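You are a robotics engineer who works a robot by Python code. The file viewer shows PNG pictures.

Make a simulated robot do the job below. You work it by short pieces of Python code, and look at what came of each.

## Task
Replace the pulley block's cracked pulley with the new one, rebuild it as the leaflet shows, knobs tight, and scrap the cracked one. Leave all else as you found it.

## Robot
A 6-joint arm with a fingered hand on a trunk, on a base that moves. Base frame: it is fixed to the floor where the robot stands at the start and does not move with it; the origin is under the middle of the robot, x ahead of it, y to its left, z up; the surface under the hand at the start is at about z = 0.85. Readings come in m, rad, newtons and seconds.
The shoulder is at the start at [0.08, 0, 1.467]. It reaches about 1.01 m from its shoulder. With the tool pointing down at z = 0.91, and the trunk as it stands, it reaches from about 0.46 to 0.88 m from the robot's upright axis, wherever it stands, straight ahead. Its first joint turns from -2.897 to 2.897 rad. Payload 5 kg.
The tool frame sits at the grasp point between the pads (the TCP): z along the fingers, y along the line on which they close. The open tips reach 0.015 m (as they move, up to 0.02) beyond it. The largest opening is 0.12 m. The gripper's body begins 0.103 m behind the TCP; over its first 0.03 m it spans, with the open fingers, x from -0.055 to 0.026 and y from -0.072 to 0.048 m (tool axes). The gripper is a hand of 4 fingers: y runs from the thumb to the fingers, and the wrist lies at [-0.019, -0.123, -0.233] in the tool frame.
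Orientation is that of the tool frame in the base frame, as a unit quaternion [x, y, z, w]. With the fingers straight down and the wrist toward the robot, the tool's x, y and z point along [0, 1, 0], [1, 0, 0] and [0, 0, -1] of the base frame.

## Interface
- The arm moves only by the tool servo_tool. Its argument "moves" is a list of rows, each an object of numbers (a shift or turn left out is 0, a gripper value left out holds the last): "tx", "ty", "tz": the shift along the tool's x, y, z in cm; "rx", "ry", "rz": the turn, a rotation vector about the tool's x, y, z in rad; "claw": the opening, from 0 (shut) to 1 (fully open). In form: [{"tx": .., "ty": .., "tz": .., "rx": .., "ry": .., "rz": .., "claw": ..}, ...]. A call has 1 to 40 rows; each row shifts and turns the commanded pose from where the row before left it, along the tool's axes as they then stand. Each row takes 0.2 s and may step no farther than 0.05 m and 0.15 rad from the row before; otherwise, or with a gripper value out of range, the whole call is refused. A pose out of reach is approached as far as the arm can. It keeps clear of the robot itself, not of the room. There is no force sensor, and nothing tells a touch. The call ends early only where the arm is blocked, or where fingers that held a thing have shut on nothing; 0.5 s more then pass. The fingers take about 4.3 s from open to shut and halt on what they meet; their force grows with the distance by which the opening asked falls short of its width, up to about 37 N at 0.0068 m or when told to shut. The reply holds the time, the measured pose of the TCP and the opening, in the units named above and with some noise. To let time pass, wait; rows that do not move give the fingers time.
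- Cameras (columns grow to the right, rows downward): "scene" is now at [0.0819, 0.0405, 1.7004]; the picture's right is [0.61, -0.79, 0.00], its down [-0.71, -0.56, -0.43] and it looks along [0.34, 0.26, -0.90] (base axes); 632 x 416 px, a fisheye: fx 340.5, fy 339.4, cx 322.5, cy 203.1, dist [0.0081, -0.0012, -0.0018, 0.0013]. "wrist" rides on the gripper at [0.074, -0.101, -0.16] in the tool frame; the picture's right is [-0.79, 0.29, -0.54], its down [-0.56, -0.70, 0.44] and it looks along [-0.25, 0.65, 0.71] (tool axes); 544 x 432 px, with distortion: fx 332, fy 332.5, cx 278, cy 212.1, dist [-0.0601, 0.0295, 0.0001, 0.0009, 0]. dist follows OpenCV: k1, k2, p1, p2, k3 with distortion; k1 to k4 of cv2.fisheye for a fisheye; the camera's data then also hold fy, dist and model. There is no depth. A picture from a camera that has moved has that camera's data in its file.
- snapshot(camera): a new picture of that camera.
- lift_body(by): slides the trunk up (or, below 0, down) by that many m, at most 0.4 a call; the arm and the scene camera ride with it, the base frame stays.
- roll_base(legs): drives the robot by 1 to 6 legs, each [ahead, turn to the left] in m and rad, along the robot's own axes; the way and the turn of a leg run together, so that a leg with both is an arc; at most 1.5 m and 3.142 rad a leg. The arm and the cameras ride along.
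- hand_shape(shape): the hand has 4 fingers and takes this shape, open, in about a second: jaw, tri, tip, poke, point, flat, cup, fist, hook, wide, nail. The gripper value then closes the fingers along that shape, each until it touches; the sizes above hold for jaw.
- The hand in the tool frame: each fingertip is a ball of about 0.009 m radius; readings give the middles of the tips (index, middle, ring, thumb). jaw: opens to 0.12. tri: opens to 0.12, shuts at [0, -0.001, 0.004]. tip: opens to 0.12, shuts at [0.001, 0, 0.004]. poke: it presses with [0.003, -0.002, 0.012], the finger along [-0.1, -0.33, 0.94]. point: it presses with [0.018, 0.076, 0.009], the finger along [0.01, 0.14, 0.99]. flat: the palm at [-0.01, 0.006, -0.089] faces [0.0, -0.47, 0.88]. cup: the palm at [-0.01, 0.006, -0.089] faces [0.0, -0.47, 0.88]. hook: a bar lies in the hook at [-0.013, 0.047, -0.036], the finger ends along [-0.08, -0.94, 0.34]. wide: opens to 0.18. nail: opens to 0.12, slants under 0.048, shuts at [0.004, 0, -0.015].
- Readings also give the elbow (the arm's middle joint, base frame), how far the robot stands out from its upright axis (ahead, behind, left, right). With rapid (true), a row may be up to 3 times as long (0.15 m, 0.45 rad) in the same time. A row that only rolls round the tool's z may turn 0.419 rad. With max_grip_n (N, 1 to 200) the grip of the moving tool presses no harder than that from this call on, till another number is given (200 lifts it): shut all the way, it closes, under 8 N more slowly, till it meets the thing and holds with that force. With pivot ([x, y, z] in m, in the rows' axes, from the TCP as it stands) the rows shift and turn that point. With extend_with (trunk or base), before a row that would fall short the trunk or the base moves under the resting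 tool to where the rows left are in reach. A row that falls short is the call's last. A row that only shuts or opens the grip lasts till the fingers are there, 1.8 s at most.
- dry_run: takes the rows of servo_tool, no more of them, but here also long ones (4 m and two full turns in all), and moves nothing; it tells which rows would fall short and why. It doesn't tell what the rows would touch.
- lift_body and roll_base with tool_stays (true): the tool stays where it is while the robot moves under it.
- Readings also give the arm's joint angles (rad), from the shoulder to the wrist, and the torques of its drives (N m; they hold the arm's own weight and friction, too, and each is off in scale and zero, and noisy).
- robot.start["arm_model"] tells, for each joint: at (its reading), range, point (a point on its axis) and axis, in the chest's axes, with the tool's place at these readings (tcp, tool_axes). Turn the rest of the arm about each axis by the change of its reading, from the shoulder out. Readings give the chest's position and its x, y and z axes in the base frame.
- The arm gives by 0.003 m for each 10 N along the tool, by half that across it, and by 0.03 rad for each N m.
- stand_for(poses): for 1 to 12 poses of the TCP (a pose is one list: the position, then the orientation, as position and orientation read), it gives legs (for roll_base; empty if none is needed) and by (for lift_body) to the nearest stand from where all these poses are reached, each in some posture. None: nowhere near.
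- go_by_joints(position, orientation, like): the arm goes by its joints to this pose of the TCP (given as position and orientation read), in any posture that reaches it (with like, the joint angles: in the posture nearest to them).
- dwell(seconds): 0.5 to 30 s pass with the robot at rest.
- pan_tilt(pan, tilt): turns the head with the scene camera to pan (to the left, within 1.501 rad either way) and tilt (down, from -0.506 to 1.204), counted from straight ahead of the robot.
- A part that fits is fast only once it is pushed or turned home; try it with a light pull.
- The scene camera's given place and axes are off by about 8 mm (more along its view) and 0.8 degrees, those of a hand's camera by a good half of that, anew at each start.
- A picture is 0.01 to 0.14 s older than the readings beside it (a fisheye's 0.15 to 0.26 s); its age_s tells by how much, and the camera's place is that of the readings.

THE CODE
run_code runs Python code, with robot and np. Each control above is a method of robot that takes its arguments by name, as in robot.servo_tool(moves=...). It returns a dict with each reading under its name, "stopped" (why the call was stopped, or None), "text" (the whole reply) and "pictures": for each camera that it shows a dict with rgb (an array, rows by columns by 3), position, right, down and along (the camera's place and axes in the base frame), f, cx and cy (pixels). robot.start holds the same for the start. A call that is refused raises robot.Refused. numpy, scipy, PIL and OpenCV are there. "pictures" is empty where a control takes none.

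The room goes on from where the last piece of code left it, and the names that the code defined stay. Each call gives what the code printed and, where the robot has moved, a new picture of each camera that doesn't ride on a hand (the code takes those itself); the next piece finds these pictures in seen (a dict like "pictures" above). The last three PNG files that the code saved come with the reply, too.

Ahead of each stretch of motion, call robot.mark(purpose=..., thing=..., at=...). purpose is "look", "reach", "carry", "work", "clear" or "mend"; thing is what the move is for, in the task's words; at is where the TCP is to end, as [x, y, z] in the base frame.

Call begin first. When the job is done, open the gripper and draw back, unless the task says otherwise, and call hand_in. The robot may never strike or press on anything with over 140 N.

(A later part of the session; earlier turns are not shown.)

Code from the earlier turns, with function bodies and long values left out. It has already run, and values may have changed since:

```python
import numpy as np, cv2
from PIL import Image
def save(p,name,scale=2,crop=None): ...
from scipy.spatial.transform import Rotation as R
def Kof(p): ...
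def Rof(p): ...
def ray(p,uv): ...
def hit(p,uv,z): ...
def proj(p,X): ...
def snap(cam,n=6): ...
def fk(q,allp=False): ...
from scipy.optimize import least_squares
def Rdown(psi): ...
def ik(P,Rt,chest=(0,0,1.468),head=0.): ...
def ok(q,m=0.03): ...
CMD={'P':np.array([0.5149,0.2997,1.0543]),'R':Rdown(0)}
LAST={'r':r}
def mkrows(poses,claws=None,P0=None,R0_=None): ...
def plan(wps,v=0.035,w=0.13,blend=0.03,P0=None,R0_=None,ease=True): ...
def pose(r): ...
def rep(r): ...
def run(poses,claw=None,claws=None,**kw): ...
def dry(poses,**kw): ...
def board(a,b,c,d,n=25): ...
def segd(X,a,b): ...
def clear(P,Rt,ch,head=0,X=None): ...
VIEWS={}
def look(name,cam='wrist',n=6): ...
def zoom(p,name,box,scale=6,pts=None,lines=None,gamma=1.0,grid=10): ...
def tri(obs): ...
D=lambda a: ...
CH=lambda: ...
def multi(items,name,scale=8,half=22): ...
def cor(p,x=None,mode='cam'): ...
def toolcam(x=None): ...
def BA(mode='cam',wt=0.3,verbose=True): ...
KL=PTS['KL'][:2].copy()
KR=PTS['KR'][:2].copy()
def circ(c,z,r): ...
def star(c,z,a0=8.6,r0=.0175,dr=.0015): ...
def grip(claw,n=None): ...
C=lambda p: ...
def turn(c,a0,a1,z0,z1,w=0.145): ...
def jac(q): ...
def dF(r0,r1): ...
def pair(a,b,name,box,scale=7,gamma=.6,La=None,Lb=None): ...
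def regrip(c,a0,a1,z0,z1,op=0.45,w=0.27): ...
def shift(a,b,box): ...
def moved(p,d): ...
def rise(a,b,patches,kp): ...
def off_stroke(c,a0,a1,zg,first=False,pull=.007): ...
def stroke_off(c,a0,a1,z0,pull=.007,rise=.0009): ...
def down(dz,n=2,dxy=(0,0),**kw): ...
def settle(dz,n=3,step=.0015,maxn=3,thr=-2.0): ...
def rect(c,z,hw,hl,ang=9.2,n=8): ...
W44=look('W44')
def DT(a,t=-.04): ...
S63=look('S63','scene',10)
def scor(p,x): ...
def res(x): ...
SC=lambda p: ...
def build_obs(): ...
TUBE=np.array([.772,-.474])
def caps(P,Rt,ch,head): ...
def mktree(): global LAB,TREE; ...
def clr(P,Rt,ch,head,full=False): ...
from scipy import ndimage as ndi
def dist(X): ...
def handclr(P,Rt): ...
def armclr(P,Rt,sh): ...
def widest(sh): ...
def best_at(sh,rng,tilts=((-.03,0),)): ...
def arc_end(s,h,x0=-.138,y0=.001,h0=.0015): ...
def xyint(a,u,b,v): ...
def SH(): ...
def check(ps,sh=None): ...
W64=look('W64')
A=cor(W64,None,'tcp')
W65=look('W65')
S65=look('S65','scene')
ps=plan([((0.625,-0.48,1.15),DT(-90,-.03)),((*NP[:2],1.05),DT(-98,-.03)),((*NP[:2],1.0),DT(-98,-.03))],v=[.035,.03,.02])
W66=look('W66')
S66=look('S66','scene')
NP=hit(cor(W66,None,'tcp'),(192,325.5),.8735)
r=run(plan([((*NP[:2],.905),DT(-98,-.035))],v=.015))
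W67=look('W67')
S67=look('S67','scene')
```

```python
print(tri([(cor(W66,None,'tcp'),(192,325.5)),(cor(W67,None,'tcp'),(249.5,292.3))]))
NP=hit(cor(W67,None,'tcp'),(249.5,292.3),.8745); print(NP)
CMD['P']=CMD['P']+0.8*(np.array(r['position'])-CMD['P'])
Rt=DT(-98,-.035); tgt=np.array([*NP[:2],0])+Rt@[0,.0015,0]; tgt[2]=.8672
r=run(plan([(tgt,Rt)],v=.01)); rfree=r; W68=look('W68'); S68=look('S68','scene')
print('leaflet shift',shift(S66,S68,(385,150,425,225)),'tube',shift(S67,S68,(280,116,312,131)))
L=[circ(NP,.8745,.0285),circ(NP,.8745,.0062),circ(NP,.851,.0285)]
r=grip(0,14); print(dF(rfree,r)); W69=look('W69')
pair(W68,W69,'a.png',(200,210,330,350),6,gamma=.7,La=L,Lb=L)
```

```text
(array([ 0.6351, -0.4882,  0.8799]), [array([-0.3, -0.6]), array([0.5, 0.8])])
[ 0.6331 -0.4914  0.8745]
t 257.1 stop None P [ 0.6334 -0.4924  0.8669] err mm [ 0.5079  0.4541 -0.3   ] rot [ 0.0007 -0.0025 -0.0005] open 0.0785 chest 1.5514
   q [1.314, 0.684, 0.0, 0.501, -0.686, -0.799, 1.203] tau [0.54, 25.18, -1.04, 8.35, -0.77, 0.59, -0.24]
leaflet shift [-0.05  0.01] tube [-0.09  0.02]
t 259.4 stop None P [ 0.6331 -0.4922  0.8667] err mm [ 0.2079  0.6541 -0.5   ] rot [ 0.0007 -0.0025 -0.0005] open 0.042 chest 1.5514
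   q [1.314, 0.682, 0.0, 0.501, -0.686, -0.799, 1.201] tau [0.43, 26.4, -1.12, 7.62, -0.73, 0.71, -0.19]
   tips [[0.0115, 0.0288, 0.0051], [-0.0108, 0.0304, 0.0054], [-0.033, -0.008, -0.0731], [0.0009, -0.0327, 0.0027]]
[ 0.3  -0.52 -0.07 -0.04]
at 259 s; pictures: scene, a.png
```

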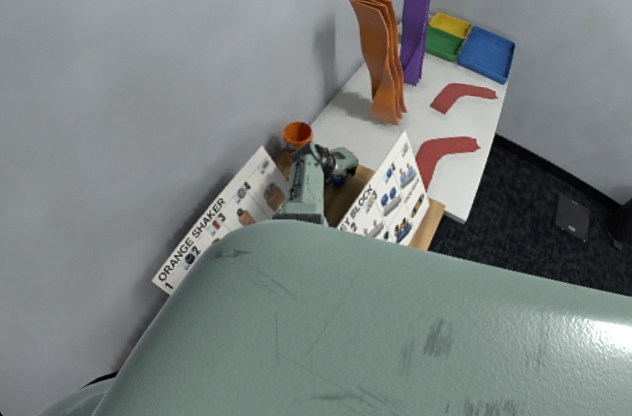

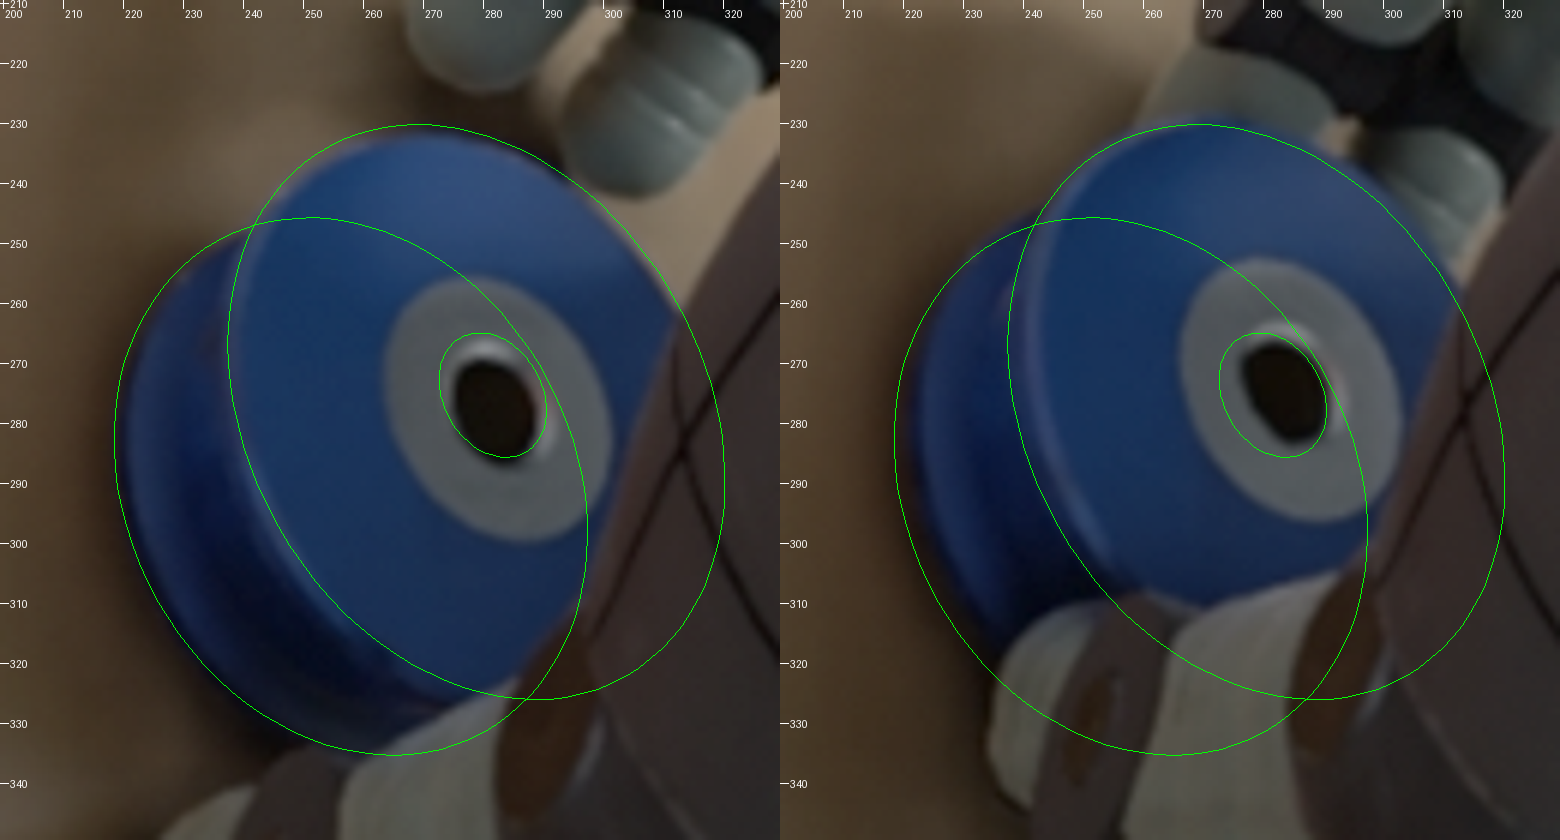

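```python
robot.mark(purpose='carry',thing='new pulley, to the right post',at=[*KR,0.905])
ps=plan([((*CMD['P'][:2],.93),DT(-98,-.035)),((*CMD['P'][:2],1.05),DT(-98,-.035)),((0.622,-0.47,1.15),DT(-85,-.035)),((0.575,-0.37,1.17),DT(-48,-.035))],v=[.015,.025,.03,.035],blend=.04)
check(ps); d=dry(ps)
r=run(ps); print(r['fingertips']); W70=look('W70'); S70=look('S70','scene')
print('leaflet shift',shift(S65,S70,(385,150,425,225)),'tube',shift(S65,S70,(280,145,312,175)),'pulley',shift(W69,W70,(255,245,305,300)))
save(W70,'w.png',2)
```

```text
hand [0.036 0.044 0.05  0.05  0.051 0.054 0.058 0.058 0.058 0.061 0.069 0.078
 0.088 0.102 0.102 0.102 0.097 0.087 0.082] 
arm [0.036 0.032 0.031 0.031 0.032 0.036 0.039 0.044 0.05  0.055 0.058 0.061
 0.063 0.062 0.061 0.061 0.065 0.069 0.072]
every row is in reach
fingertips at the last pose, as now bent (base frame): [[0.603, -0.383, 1.166], [0.587, -0.398, 1.166], [0.544, -0.383, 1.242], [0.553, -0.344, 1.165]]
t 263.8 stop None P [ 0.5768 -0.3692  1.1691] err mm [ 1.8  0.8 -0.9] rot [-0.0063 -0.004   0.0016] open 0.0422 chest 1.5514
   q [1.494, 0.337, 0.0, 2.035, 0.157, -1.698, -0.175] tau [0.38, 19.1, -0.91, 7.93, 0.28, 1.5, -0.15]
[[0.0115, 0.0288, 0.0051], [-0.0108, 0.0304, 0.0054], [-0.0321, -0.0051, -0.0783], [0.0009, -0.0327, 0.0027]]
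Traceback (most recent call last):
  File "code84", line 6, in <module>
    print('leaflet shift',shift(S65,S70,(385,150,425,225)),'tube',shift(S65,S70,(280,145,312,175)),'pulley',shift(W69,W70,(255,245,305,300)))
                                                                                                            ~~~~~^^^^^^^^^^^^^^^^^^^^^^^^^^^
  File "code23", line 9, in shift
    cc,M=cv2.findTransformECC(g(a)[y0:y1,x0:x1],g(b),M,cv2.MOTION_TRANSLATION,(3,200,1e-6),None,1)
         ~~~~~~~~~~~~~~~~~~~~^^^^^^^^^^^^^^^^^^^^^^^^^^^^^^^^^^^^^^^^^^^^^^^^^^^^^^^^^^^^^^^^^^^^^
cv2.error: OpenCV(4.12.0) /io/opencv/modules/video/src/ecc.cpp:589: error: (-7:Iterations do not converge) The algorithm stopped before its convergence. The correlation is going to be minimized. Images may be uncorrelated or non-overlapped in function 'findTransformECC'
at 264 s; pictures: scene
```

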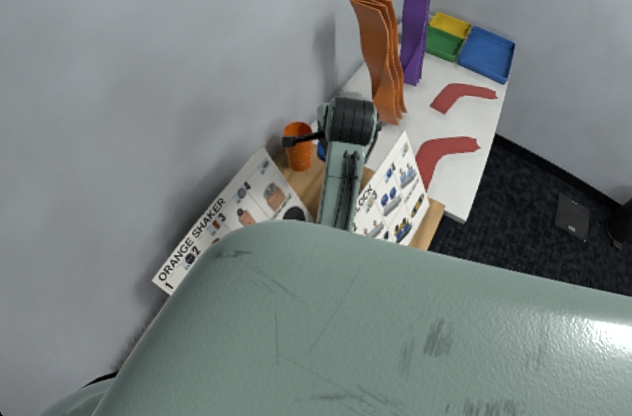

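```python
print('leaflet shift',shift(S65,S70,(385,150,425,225)),'tube',shift(S65,S70,(280,150,312,175)))
save(W70,'w.png',2)
def rawpair(ims,name,box,scale,gamma=.8):
    o=[]
    for p in ims: zoom(p,'/tmp/_a.bmp',box,scale,gamma=gamma); o.append(Image.open('/tmp/_a.bmp').copy())
    O=Image.new('RGB',(sum(i.width for i in o),o[0].height)); [O.paste(im,(k*im.width,0)) for k,im in enumerate(o)]; O.save(name)
rawpair([S65,S66,S67,S70],'a.png',(270,110,325,180),7)
for nm,p in (('W64',W64),('W65',W65),('W70',W70)):
    zoom(cor(p,None,'tcp'),'/tmp/%s.bmp'%nm,(100,100,250,260),3,lines=[circ(TUBE,1.003,.041),circ(TUBE,.85,.035)],grid=20)
O=Image.new('RGB',(1350,480)); [O.paste(Image.open('/tmp/%s.bmp'%n),(450*k,0)) for k,n in enumerate(('W64','W65','W70'))]; O.save('b.png')
```

```text
leaflet shift [-0.22 -0.13] tube [-0.46 -0.21]
at 264 s; pictures: w.png, a.png, b.png
```

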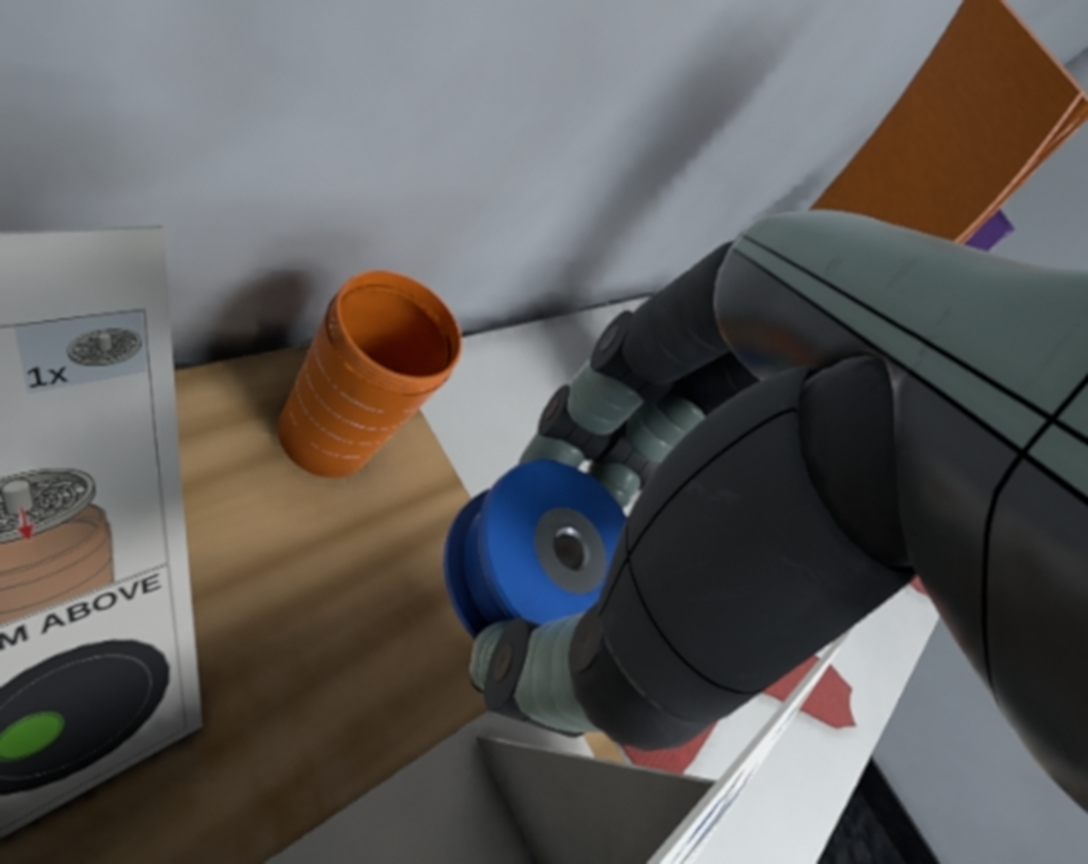

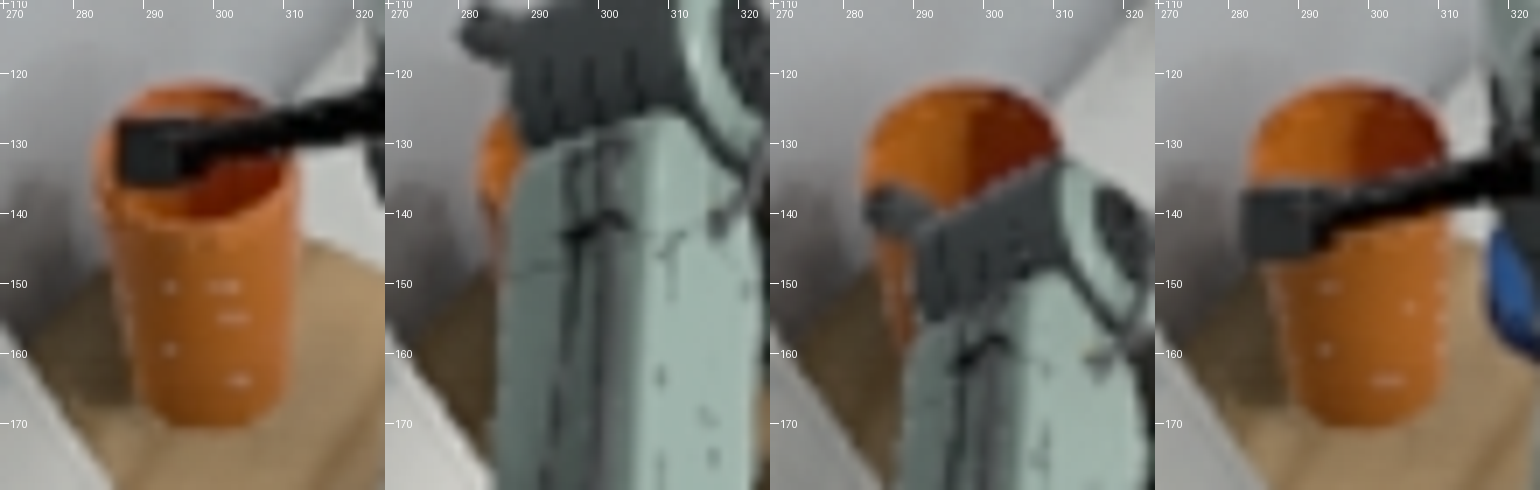

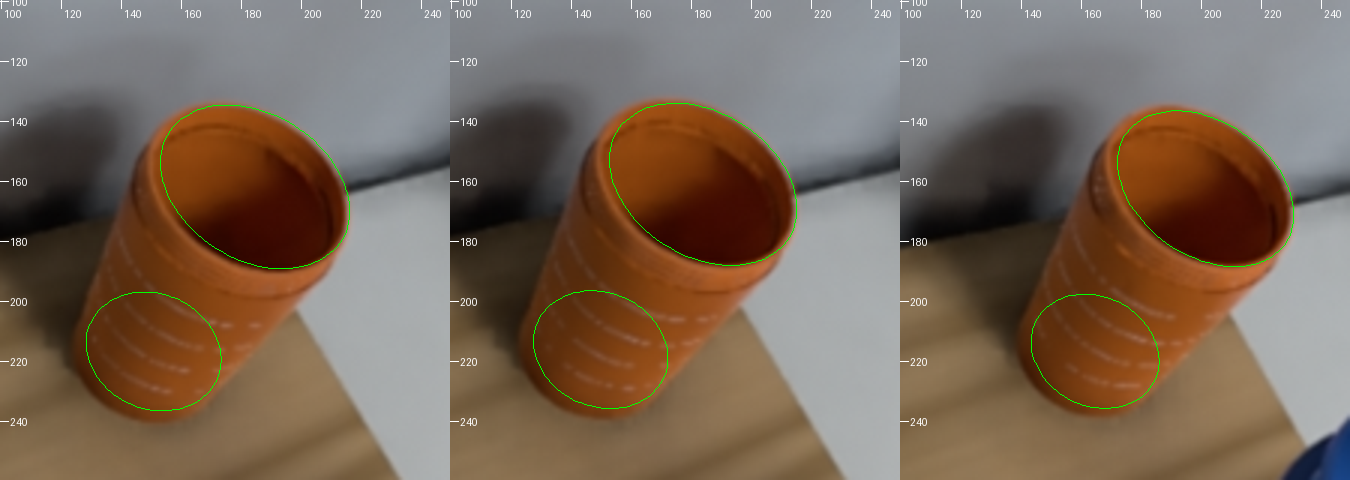

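```python
r=robot.roll_base(legs=[[-0.348,-0.41]],tool_stays=True); rep(r); print(r['chest position'],r['chest axes'])
r=robot.pan_tilt(pan=0.55,tilt=1.0); rep(r); print(r['chest position'],r['chest axes'])
Pm,Rm=pose(r); CMD['P']=Pm; CMD['R']=R.from_rotvec(.7*R.from_matrix(Rm@CMD['R'].T).as_rotvec()).as_matrix()@CMD['R']
ps=plan([((0.54,-0.15,1.17),DT(-28,-.035)),((0.45,0.06,1.09),DT(-5,-.035)),((0.392,0.232,.972),DT(15,-.035))],v=[.04,.04,.03],blend=.06)
check(ps); d=dry(ps)
if r['stopped'] is None and 'every row' in d['text']:
    r=run(ps); print(r['fingertips']); W71=look('W71')
    L=[circ(KL,.938,.004),circ(KR,.938,.004),circ(KR,.8875,.0115),circ(KL,.9235,.0115),circ(KL,.911,.0285)]
    zoom(cor(W71,None,'tcp'),'a.png',(30,140,330,360),5,lines=L,gamma=.7)
```

```text
t 271.5 stop None P [ 0.5786 -0.3694  1.1685] err mm [ 3.6  0.6 -1.5] rot [-0.0033 -0.0007  0.0016] open 0.0416 chest 1.5508
   q [0.485, 0.698, 0.0, 1.388, -0.223, -1.436, 0.305] tau [0.28, 27.23, -0.6, 9.36, -0.31, 1.6, -0.2]
[-0.1398, -0.0023, 1.5508] [[1.0, -0.0014, -0.0004], [0.0014, 1.0, 0.0001], [0.0004, -0.0001, 1.0]]
t 273.8 stop None P [ 0.5786 -0.3691  1.1685] err mm [ 3.6  0.9 -1.5] rot [-0.0026 -0.0025  0.0016] open 0.0416 chest 1.5508
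   q [0.485, 0.698, 0.0, 1.388, -0.222, -1.436, 0.305] tau [0.43, 27.23, -0.76, 9.51, -0.31, 1.61, -0.19]
[-0.1401, -0.0025, 1.5508] [[1.0, -0.001, -0.0002], [0.001, 1.0, 0.0002], [0.0002, -0.0002, 1.0]]
hand [0.083 0.078 0.074 0.07  0.066 0.064 0.075 0.094 0.102 0.102 0.102 0.102
 0.102 0.102 0.102 0.102 0.102 0.102 0.102 0.102] 
arm [0.08 0.08 0.08 0.08 0.08 0.08 0.08 0.08 0.08 0.08 0.08 0.08 0.08 0.08
 0.08 0.08 0.08 0.08 0.08 0.08]
every row is in reach
fingertips at the last pose, as now bent (base frame): [[0.416, 0.25, 0.968], [0.423, 0.227, 0.968], [0.392, 0.197, 1.049], [0.359, 0.222, 0.968]]
t 278.2 stop None P [0.3897 0.2331 0.9709] err mm [-2.3  1.1 -1.1] rot [-0.0091  0.001   0.0018] open 0.0416 chest 1.5508
   q [-0.506, 0.002, 0.0, 1.847, -0.169, -1.194, 0.251] tau [0.5, 13.18, -1.13, 9.77, -0.19, 1.48, -0.17]
[[0.0121, 0.0277, 0.0058], [-0.0115, 0.0298, 0.0045], [-0.0321, -0.0051, -0.0783], [0.0009, -0.0327, 0.0027]]
at 278 s; pictures: scene, a.png
```

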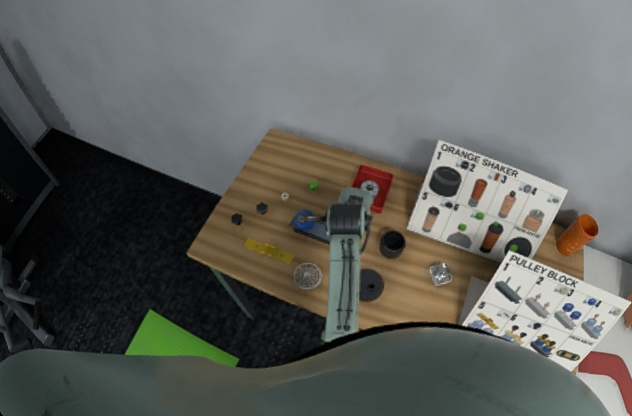

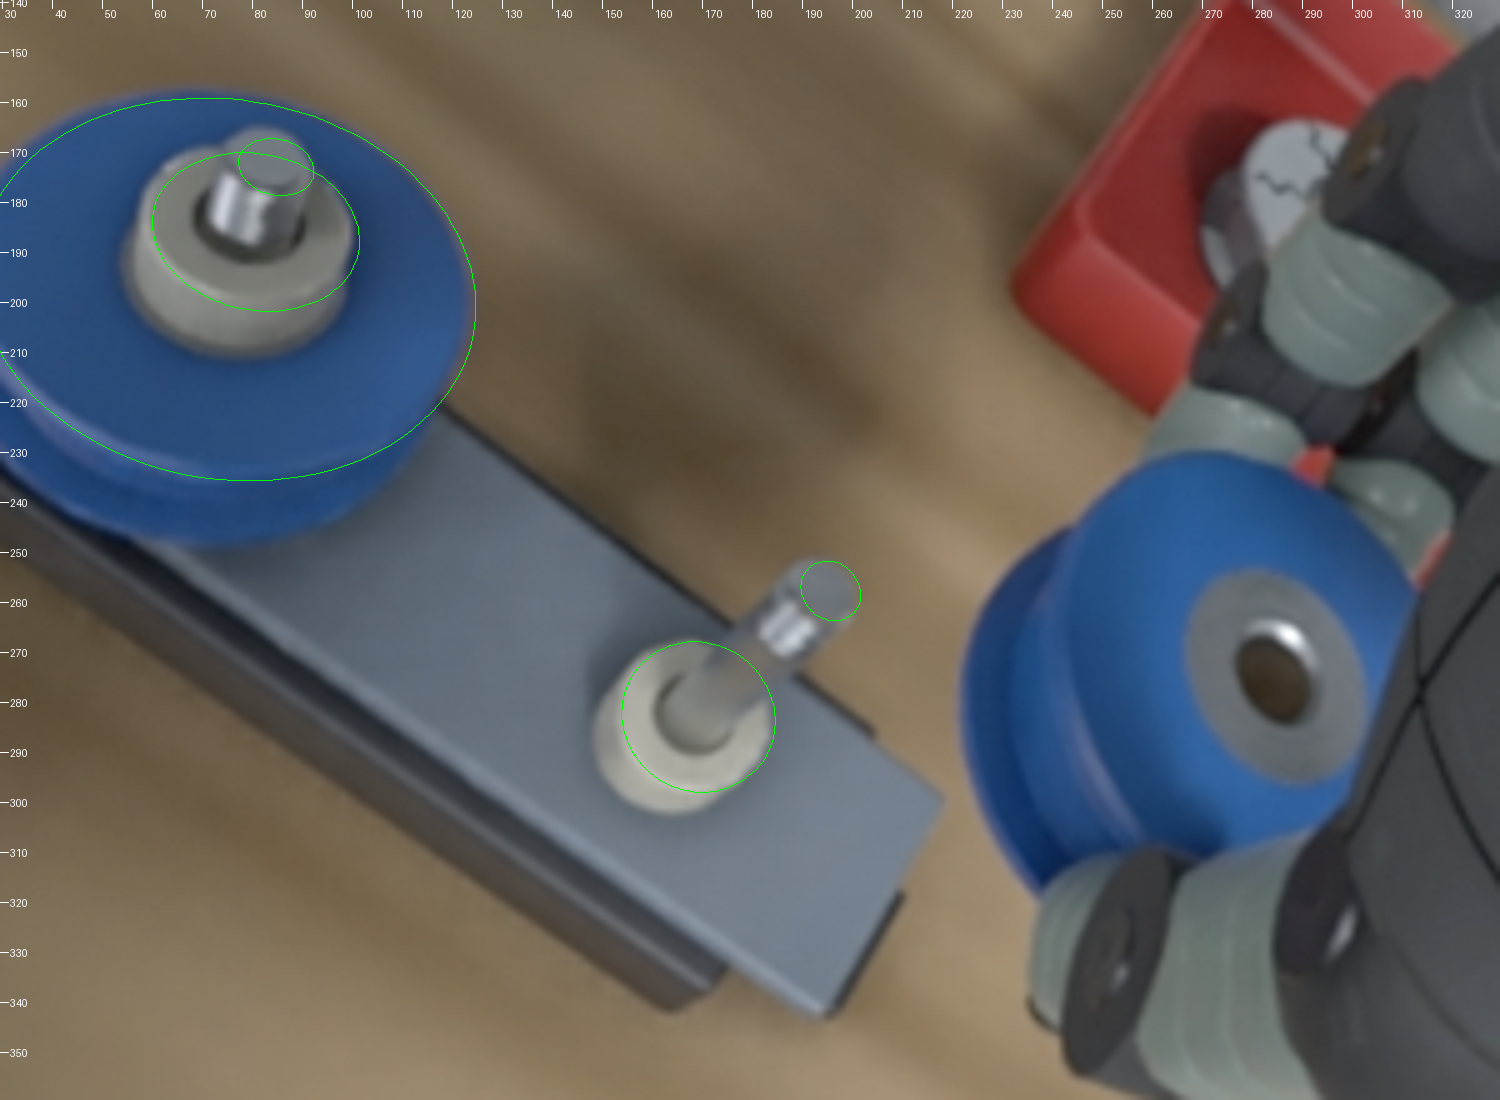

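```python
def edges(p,uv,nrm,rad=3.0):
    im=p.get('_f')
    if im is None: im=p['_f']=cv2.GaussianBlur((p['rgb'].astype(np.float32)/255)**1.0,(0,0),.5)
    ts=np.arange(-rad-.5,rad+.51,.1); Q=uv[:,None,:]+nrm[:,None,:]*ts[None,:,None]
    V=np.stack([ndi.map_coordinates(im[...,c],[Q[...,1],Q[...,0]],order=1) for c in range(3)],-1)
    g=np.linalg.norm(V[:,10:]-V[:,:-10],axis=-1); g=ndi.gaussian_filter1d(g,3,axis=1); k=g.argmax(1); t=ts[5:-5][k]
    good=(k>1)&(k<g.shape[1]-2)&(g.max(1)>.012)
    return uv+nrm*t[:,None],good
def efit(p,model,x0,sig,rads=(4,2.5,1.5,1.5),show=None,box=None,scale=7):
    """model(x)-> list of 3D polylines in p's frame"""
    x=np.array(x0,float); x0=np.array(x0,float); sig=np.array(sig,float)
    for rad in rads:
        U=[proj(p,c) for c in model(x)]; N=[np.gradient(u,axis=0)[:,::-1]*[1,-1] for u in U]
        U=np.concatenate(U); N=np.concatenate(N); N/=np.linalg.norm(N,axis=1,keepdims=True)
        E,g=edges(p,U,N,rad)
        f=lambda y:np.r_[(((proj(p,np.concatenate(model(y)))-E)*N).sum(1))[g],(y-x0)/sig]
        s=least_squares(f,x,x_scale=sig,loss='soft_l1',f_scale=.4); x=s.x
    if show: zoom(p,show,box,scale,lines=model(x),gamma=.7)
    return x,float(np.sqrt(np.mean(s.fun[:-len(x)]**2))),int(g.sum())
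def arc3(c,ax,r_,a0,a1,n=None,ref=(1,0,0)):
    ax=np.array(ax,float)/np.linalg.norm(ax); e1=np.array(ref)-ax*(ax@np.array(ref)); e1/=np.linalg.norm(e1); e2=np.cross(ax,e1)
    t=np.radians(np.linspace(a0,a1,n or max(6,int(abs(a1-a0)*r_*14)))); return np.array(c)+r_*(np.cos(t)[:,None]*e1+np.sin(t)[:,None]*e2)
def intool(p):
    q=dict(p); q['tcp']=(np.zeros(3),np.eye(3)); q.pop('_f',None); return cor(q,None,'tcp')
def pulley_model(x):
    c=x[:3]; ax=np.array([x[3],x[4],1.]); ax/=np.linalg.norm(ax)
    return [arc3(c,ax,x[5],-150,150),arc3(c+ax*.0006,ax,x[6],45,135),arc3(c+ax*x[7],ax,x[6],-55,25)]
for nm in ('W57','W68','W67','W59','W71'):
    p=VIEWS[nm]; z0={'W67':.030}.get(nm,-.007); P,Rt=p['tcp']; up=Rt.T@[0,0,-1]
    x,e,n=efit(intool(p),pulley_model,[0,-.001,z0,up[0],up[1],.0128,.0285,.022],[.005,.005,.003,.1,.1,.002,.002,.003],show='a.png',box=(200,210,330,350))
    print(nm,np.round(x*1000,1),'vertical',np.round(up[:2]*1000),round(e,2),n)
```

```text
Traceback (most recent call last):
  File "code87", line 31, in <module>
    x,e,n=efit(intool(p),pulley_model,[0,-.001,z0,up[0],up[1],.0128,.0285,.022],[.005,.005,.003,.1,.1,.002,.002,.003],show='a.png',box=(200,210,330,350))
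          ~~~~^^^^^^^^^^^^^^^^^^^^^^^^^^^^^^^^^^^^^^^^^^^^^^^^^^^^^^^^^^^^^^^^^^^^^^^^^^^^^^^^^^^^^^^^^^^^^^^^^^^^^^^^^^^^^^^^^^^^^^^^^^^^^^^^^^^^^^^^^^^
  File "code87", line 18, in efit
    s=least_squares(f,x,x_scale=sig,loss='soft_l1',f_scale=.4); x=s.x
  File "code87", line 17, in <lambda>
    f=lambda y:np.r_[(((proj(p,np.concatenate(model(y)))-E)*N).sum(1))[g],(y-x0)/sig]
                        ~~~~~~~~~~~~~~~~~~~~~~~~~~~~~~~~^~
ValueError: operands could not be broadcast together with shapes (120,2) (119,2)
at 278 s; pictures: none, as the robot has not moved
```

```python
def arc3(c,ax,r_,a0,a1,n=None,ref=(1,0,0)):
    ax=np.array(ax,float)/np.linalg.norm(ax); e1=np.array(ref)-ax*(ax@np.array(ref)); e1/=np.linalg.norm(e1); e2=np.cross(ax,e1)
    t=np.radians(np.linspace(a0,a1,n or max(6,int(abs(a1-a0)/4)))); return np.array(c)+r_*(np.cos(t)[:,None]*e1+np.sin(t)[:,None]*e2)
for nm in ('W57','W68','W67','W59','W71'):
    p=VIEWS[nm]; z0={'W67':.030}.get(nm,-.007); P,Rt=p['tcp']; up=Rt.T@[0,0,-1]
    x,e,n=efit(intool(p),pulley_model,[0,-.001,z0,up[0],up[1],.0128,.0285,.022],[.005,.005,.003,.1,.1,.002,.002,.003],show={'W57':'b.png','W71':'a.png'}.get(nm),box=(200,210,330,350))
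    print(nm,np.round(x*1000,1),'vertical',np.round(up[:2]*1000),round(e,2),n)
```

```text
W57 [-0.8 -0.9 -7.4  9.5 -9.4 12.8 28.7 23.4] vertical [0. 0.] 0.25 102
W68 [ -1.2  -1.7  -7.1  15.1 -37.4  13.1  28.8  21.2] vertical [ -2. -34.] 0.16 115
W67 [  0.4  -0.7  29.9  13.6 -40.6  13.1  28.7  21.6] vertical [ -2. -34.] 0.17 117
W59 [ -0.8  -1.   -7.6  48.  -55.   13.   29.1  23.2] vertical [  3. -25.] 0.23 103
W71 [ -1.6   0.2  -8.   25.9 -51.2  13.   28.7  23.4] vertical [  8. -32.] 0.17 114
at 278 s; pictures: b.png, a.png
```

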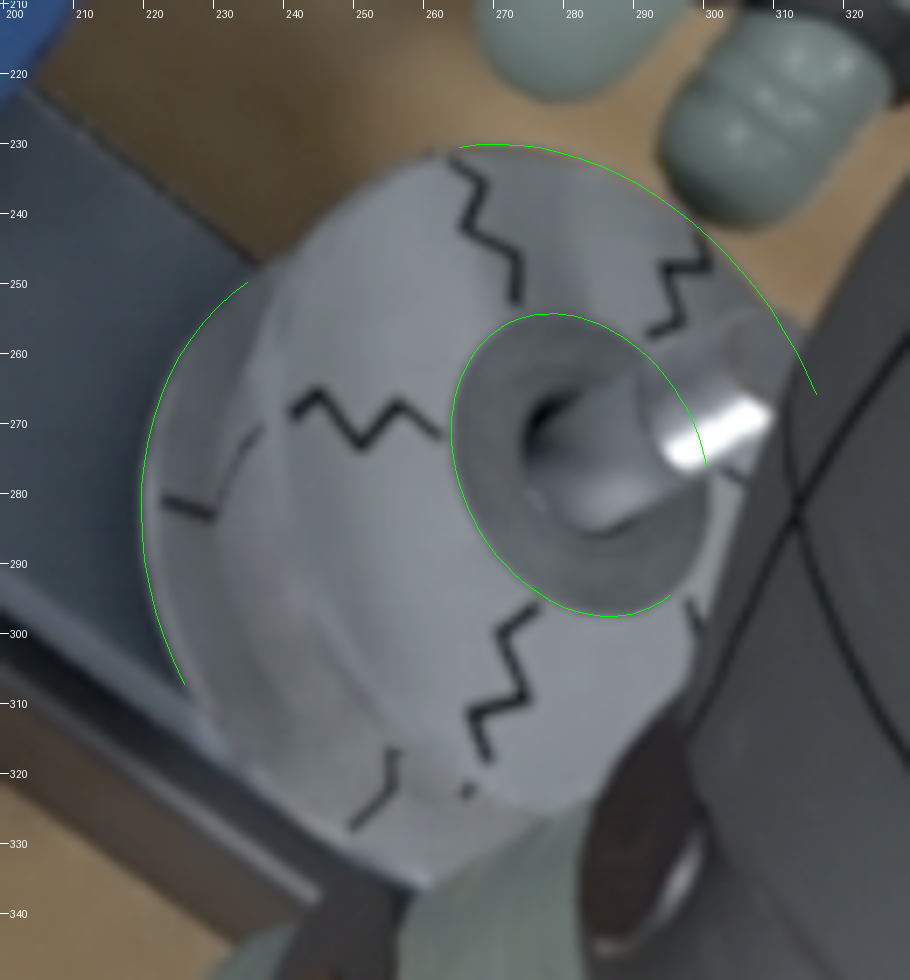

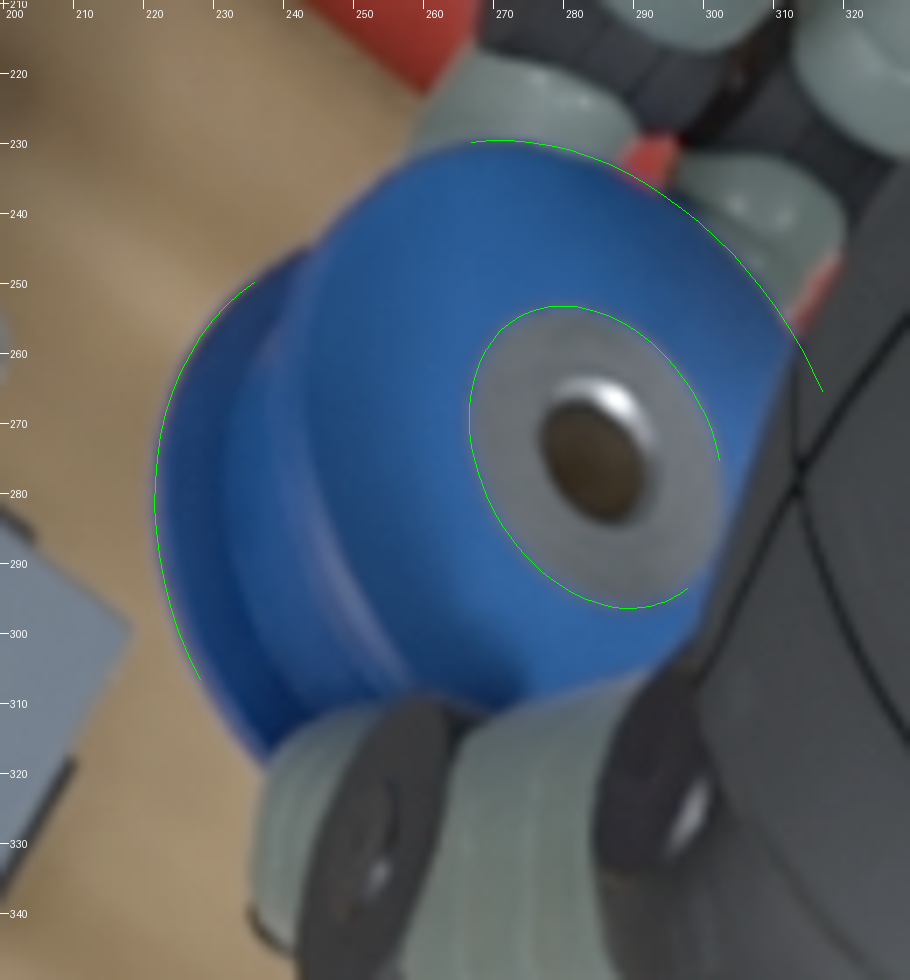

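```python
A=cor(W71,None,'tcp'); print(hit(A,(195.2,257.4),.938),hit(A,(83.6,172.3),.938),KR,KL)
Pm,Rm=pose(LAST['r']); Pc,Rc=cor(W71,None,'cam')['T']; print(Pm,Pc,R.from_matrix(Rc@CMD['R'].T).as_rotvec())
def sync(p=None,fp=.85,fr=.6):
    Pm,Rm=pose(LAST['r']); dv=R.from_matrix(Rm@CMD['R'].T).as_rotvec()
    if p is not None:
        Pc,Rc=cor(p,None,'cam')['T']; Pm=(Pm+Pc)/2; dv=(dv+R.from_matrix(Rc@CMD['R'].T).as_rotvec())/2
    CMD['P']=CMD['P']+fp*(Pm-CMD['P']); CMD['R']=R.from_rotvec(fr*dv).as_matrix()@CMD['R']
sync(W71)
RP=D(15)@R.from_rotvec([-.044,-.013,0]).as_matrix(); PB=np.array([-.0013,-.00085,.0155])
PR=np.array([.3810,.2741]); PL=np.array([.3676,.3562])
tgt=np.array([*PR,.945])-RP@PB
r=run(plan([(tgt+[0,0,.005],RP),(tgt,RP)],v=[.015,.005],blend=.004)); rfree=r
W72=look('W72')
L=[circ(PL,.938,.004),circ(PR,.938,.004),circ(PR,.8875,.0115),circ(PR,.8875,.005),circ(PL,.9235,.0115),circ(PL,.911,.0285)]
zoom(C(W72),'a.png',(110,180,310,350),7,lines=L,gamma=.7); print(cor(W72,None,'cam')['T'][0])
```

```text
[0.3808 0.2743 0.938 ] [0.3669 0.3564 0.938 ] [0.3809 0.2739] [0.3673 0.3557]
[0.3897 0.2331 0.9709] [0.3882 0.2321 0.9708] [-0.0066  0.0027 -0.0004]
t 279.4 stop None P [0.3825 0.2746 0.9619] err mm [ 1.7266 -0.9938  1.3958] rot [-0.0029  0.0011 -0.0009] open 0.0413 chest 1.5508
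   q [-0.616, 0.033, 0.0, 1.78, -0.251, -1.173, 0.37] tau [0.81, 13.68, -0.6, 10.04, -0.39, 1.63, -0.25]
[0.3823 0.2756 0.9609]
at 279 s; pictures: scene, a.png
```

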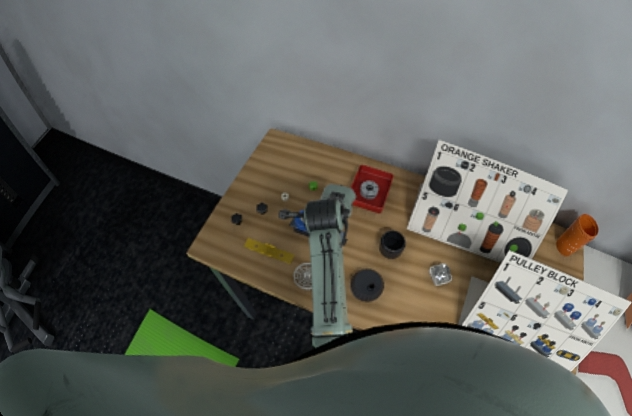

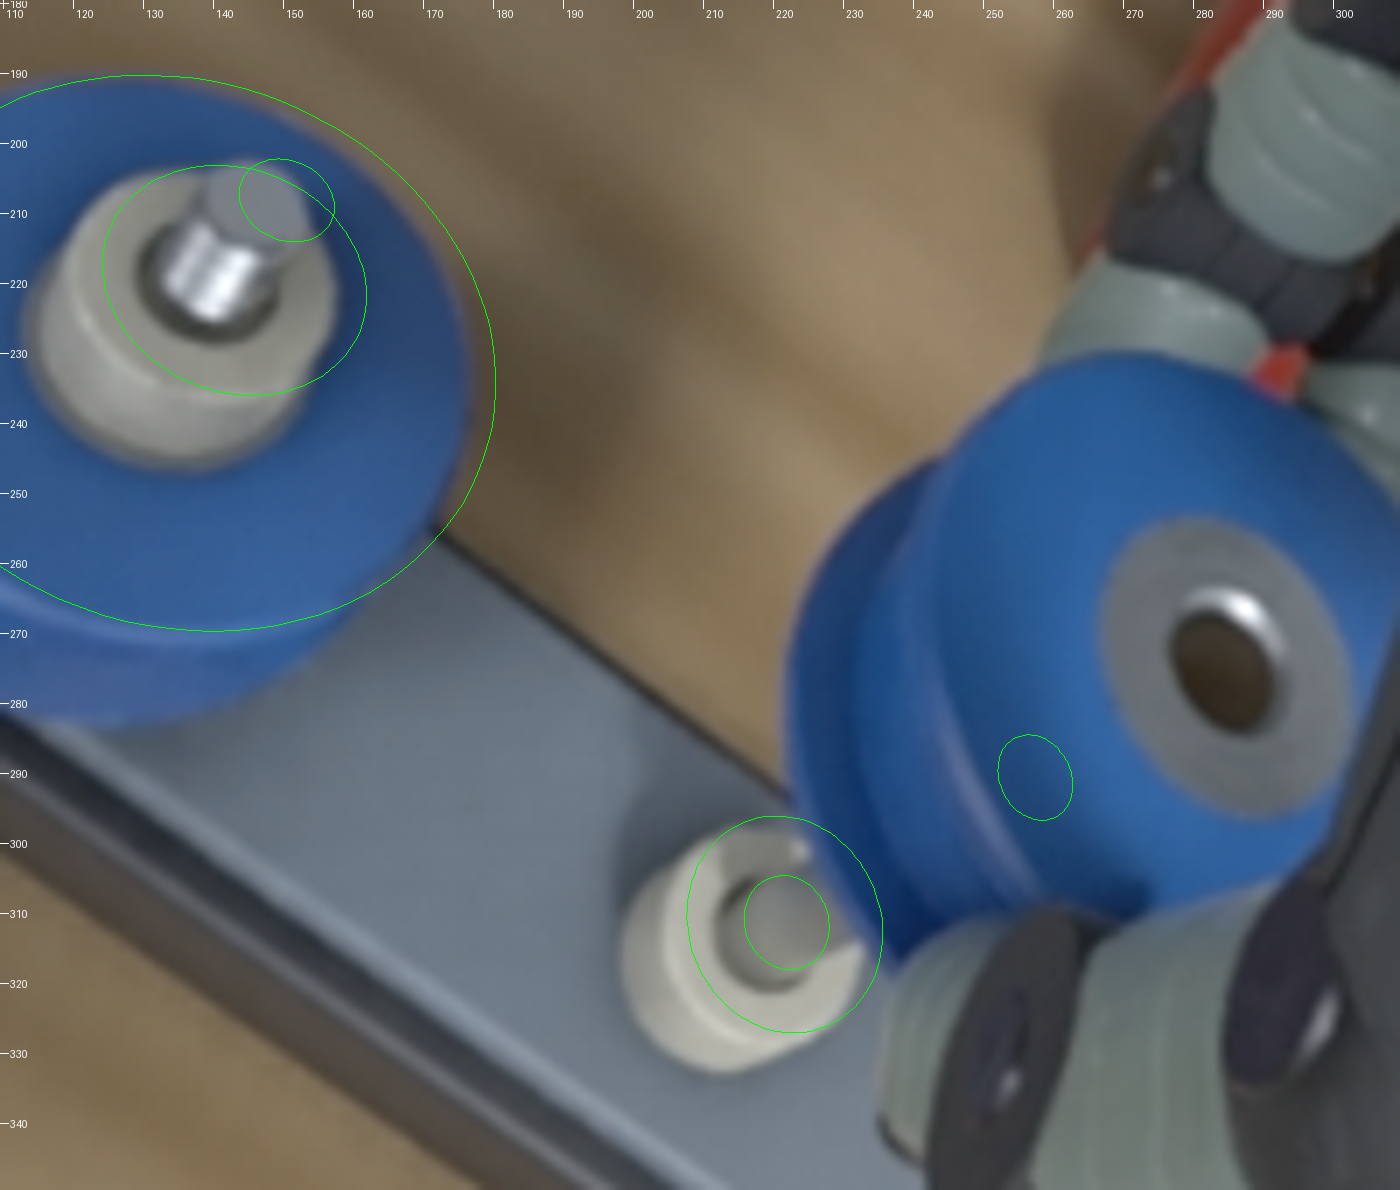

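```python
def AV(p):
    Pm,Rm=p['tcp']; Pc,Rc=cor(p,None,'cam')['T']; q=dict(p); q.pop('_f',None)
    q['tcp']=((Pm+Pc)/2,R.from_matrix([Rm,Rc,p['cmd'][1]]).mean().as_matrix()); return cor(q,None,'tcp')
UPZ=np.array([0,0,-1.])
def far_near(p,c):
    d=np.array(c[:2])-p['position'][:2]; return np.r_[d/np.linalg.norm(d),0]
def cyl_fit(p,c0,zt,zb,r_,far=(-70,70),near=(110,250),show=None,box=None):
    ref=far_near(p,c0)
    m=lambda x:[arc3([x[0],x[1],z],UPZ,x[2],*a,ref=ref) for z,a in((zt,far),(zb,near)) if a]
    return efit(p,m,[*c0[:2],r_],[.004,.004,.0004],show=show,box=box)
def cyl_top(p,c0,zt,r_,a=(-180,175)):
    ref=far_near(p,c0); return efit(p,lambda x:[arc3([x[0],x[1],zt],UPZ,x[2],*a,ref=ref)],[*c0[:2],r_],[.004,.004,.0004],rads=(3,2,1.5))
for nm in ('W44','W56','W71','W72'):
    A=AV(VIEWS[nm]); P,Rt=A['T']
    print(nm,P,'Lpulley',cyl_fit(A,PL,.911,.8885,.0287),'Lspacer',cyl_fit(A,PL,.9235,.912,.0117,far=(45,100),near=(100,140))[0],'Lpost',cyl_top(A,PL,.937,.0048,(-75,75))[0])
for nm,u in (('W71',(168.3,282.5)),('W72',(218.8,312.7))):
    A=AV(VIEWS[nm]); print(nm,hit(A,u,.8875),cyl_fit(A,PR,.887,.8755,.0117,far=(-90,-50),near=(95,265),show='a.png',box=(180,280,250,345)))
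print('Rpost',hit(AV(W71),(195.2,257.4),.938),hit(AV(W44),(253.3,289.3),.938),cyl_top(AV(W71),PR,.937,.0048,(-85,85)))
P,Rt=AV(W72)['T']; print('bore bottom',P+Rt@PB, hit(AV(W72),(146.2,209.2),.938))
```

```text
W44 [0.3814 0.2734 0.9627] Lpulley (array([0.3672, 0.3561, 0.0287]), 0.22037066659049223, 67) Lspacer [0.3676 0.3563 0.0116] Lpost [0.3676 0.3563 0.0047]
W56 [0.3794 0.2746 0.9616] Lpulley (array([0.3663, 0.3563, 0.0286]), 0.23788309725140874, 68) Lspacer [0.3667 0.3566 0.0117] Lpost [0.3667 0.3564 0.0047]
W71 [0.389  0.2326 0.9708] Lpulley (array([0.3664, 0.357 , 0.0287]), 0.25455018300474846, 68) Lspacer [0.3669 0.3573 0.0116] Lpost [0.367  0.3572 0.0046]
W72 [0.3824 0.2751 0.9614] Lpulley (array([0.3668, 0.3571, 0.0288]), 0.2501063032817734, 67) Lspacer [0.367  0.3574 0.0117] Lpost [0.3673 0.3571 0.0047]
W71 [0.3797 0.2745 0.8875] (array([0.3801, 0.2745, 0.0115]), 0.12116323376778276, 52)
W72 [0.3804 0.2745 0.8875] (array([0.3806, 0.2741, 0.0116]), 0.16610128035153143, 51)
Rpost [0.3801 0.2739 0.938 ] [0.3803 0.274  0.938 ] (array([0.3796, 0.2742, 0.0048]), 0.18195666069645244, 41)
bore bottom [0.3826 0.2736 0.9459] [0.3671 0.3568 0.938 ]
at 279 s; pictures: a.png
```

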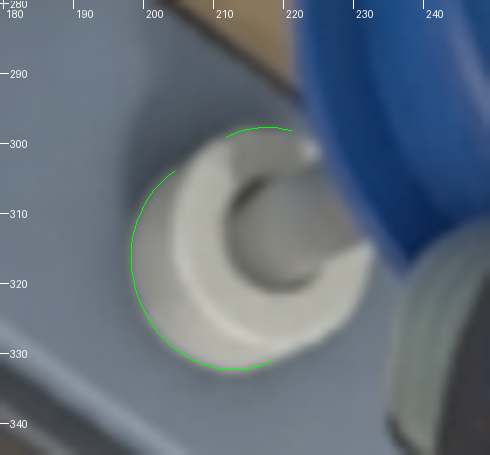

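```python
def left_ref(A):
    return np.mean([cyl_fit(A,PL,.911,.8885,.0287)[0][:2]+[.0004,.0001],cyl_fit(A,PL,.9235,.912,.0117,far=(45,100),near=(100,140))[0][:2],cyl_top(A,PL,.937,.0048,(-75,75))[0][:2]],0)
r=down(.0045,2,dxy=(-.0022,.0003)); rfree=r
W73=look('W73'); A=AV(W73); P,Rt=A['T']
l=left_ref(A); sp=cyl_fit(A,PR,.887,.8755,.0117,far=None,near=(95,265))
print('post by left',l+[.0131,-.0831],'by spacer',sp,'bore bottom',P+Rt@PB)
```

```text
t 280.3 stop None P [0.3808 0.2737 0.957 ] err mm [ 2.2266 -2.1938  0.9958] rot [-0.0001  0.0015 -0.0008] open 0.0413 chest 1.5508
   q [-0.62, 0.026, 0.0, 1.775, -0.255, -1.161, 0.377] tau [0.76, 13.56, -0.34, 10.5, -0.28, 1.49, -0.23]
   moved mm [-1.7 -0.9 -4.9] dF [-1.54 -0.41  1.53 -0.04]
post by left [0.3804 0.2731] by spacer (array([0.3808, 0.2732, 0.0116]), 0.14068609046980993, 40) bore bottom [0.3801 0.2726 0.9411]
at 280 s; pictures: scene
```

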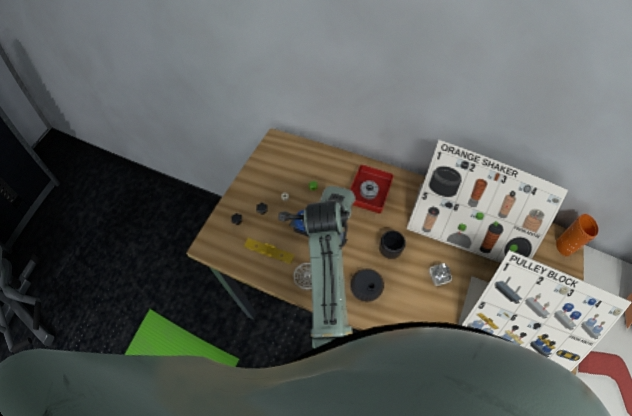

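```python
r=down(.008,4,dxy=(.0002,.0003))
f=dF(rfree,r)
if f[2]>-3:
    r=down(.019,5); f=dF(rfree,r); print(f)
W74=look('W74'); pair(W73,W74,'a.png',(190,215,320,345),6,gamma=.7)
```

```text
t 281.4 stop None P [0.3798 0.2748 0.9481] err mm [ 1.0266 -1.3938  0.0958] rot [-0.      0.0015 -0.0036] open 0.0416 chest 1.5508
   q [-0.62, 0.026, 0.0, 1.752, -0.258, -1.138, 0.384] tau [0.45, 12.38, -0.64, 10.07, -0.31, 1.52, -0.17]
   moved mm [-1.   1.1 -8.9] dF [ 0.53  0.45 -1.64 -0.05]
t 282.7 stop None P [0.3798 0.2744 0.9291] err mm [ 1.0266 -1.7938  0.0958] rot [-0.0001  0.0015 -0.0008] open 0.042 chest 1.5508
   q [-0.62, 0.024, 0.0, 1.696, -0.265, -1.084, 0.401] tau [0.16, 12.7, -0.33, 10.3, -0.24, 1.51, -0.16]
   moved mm [  0.   -0.4 -19. ] dF [-0.62  0.1   0.82  0.  ]
[-0.11  0.55 -0.83 -0.05]
at 283 s; pictures: scene, a.png
```

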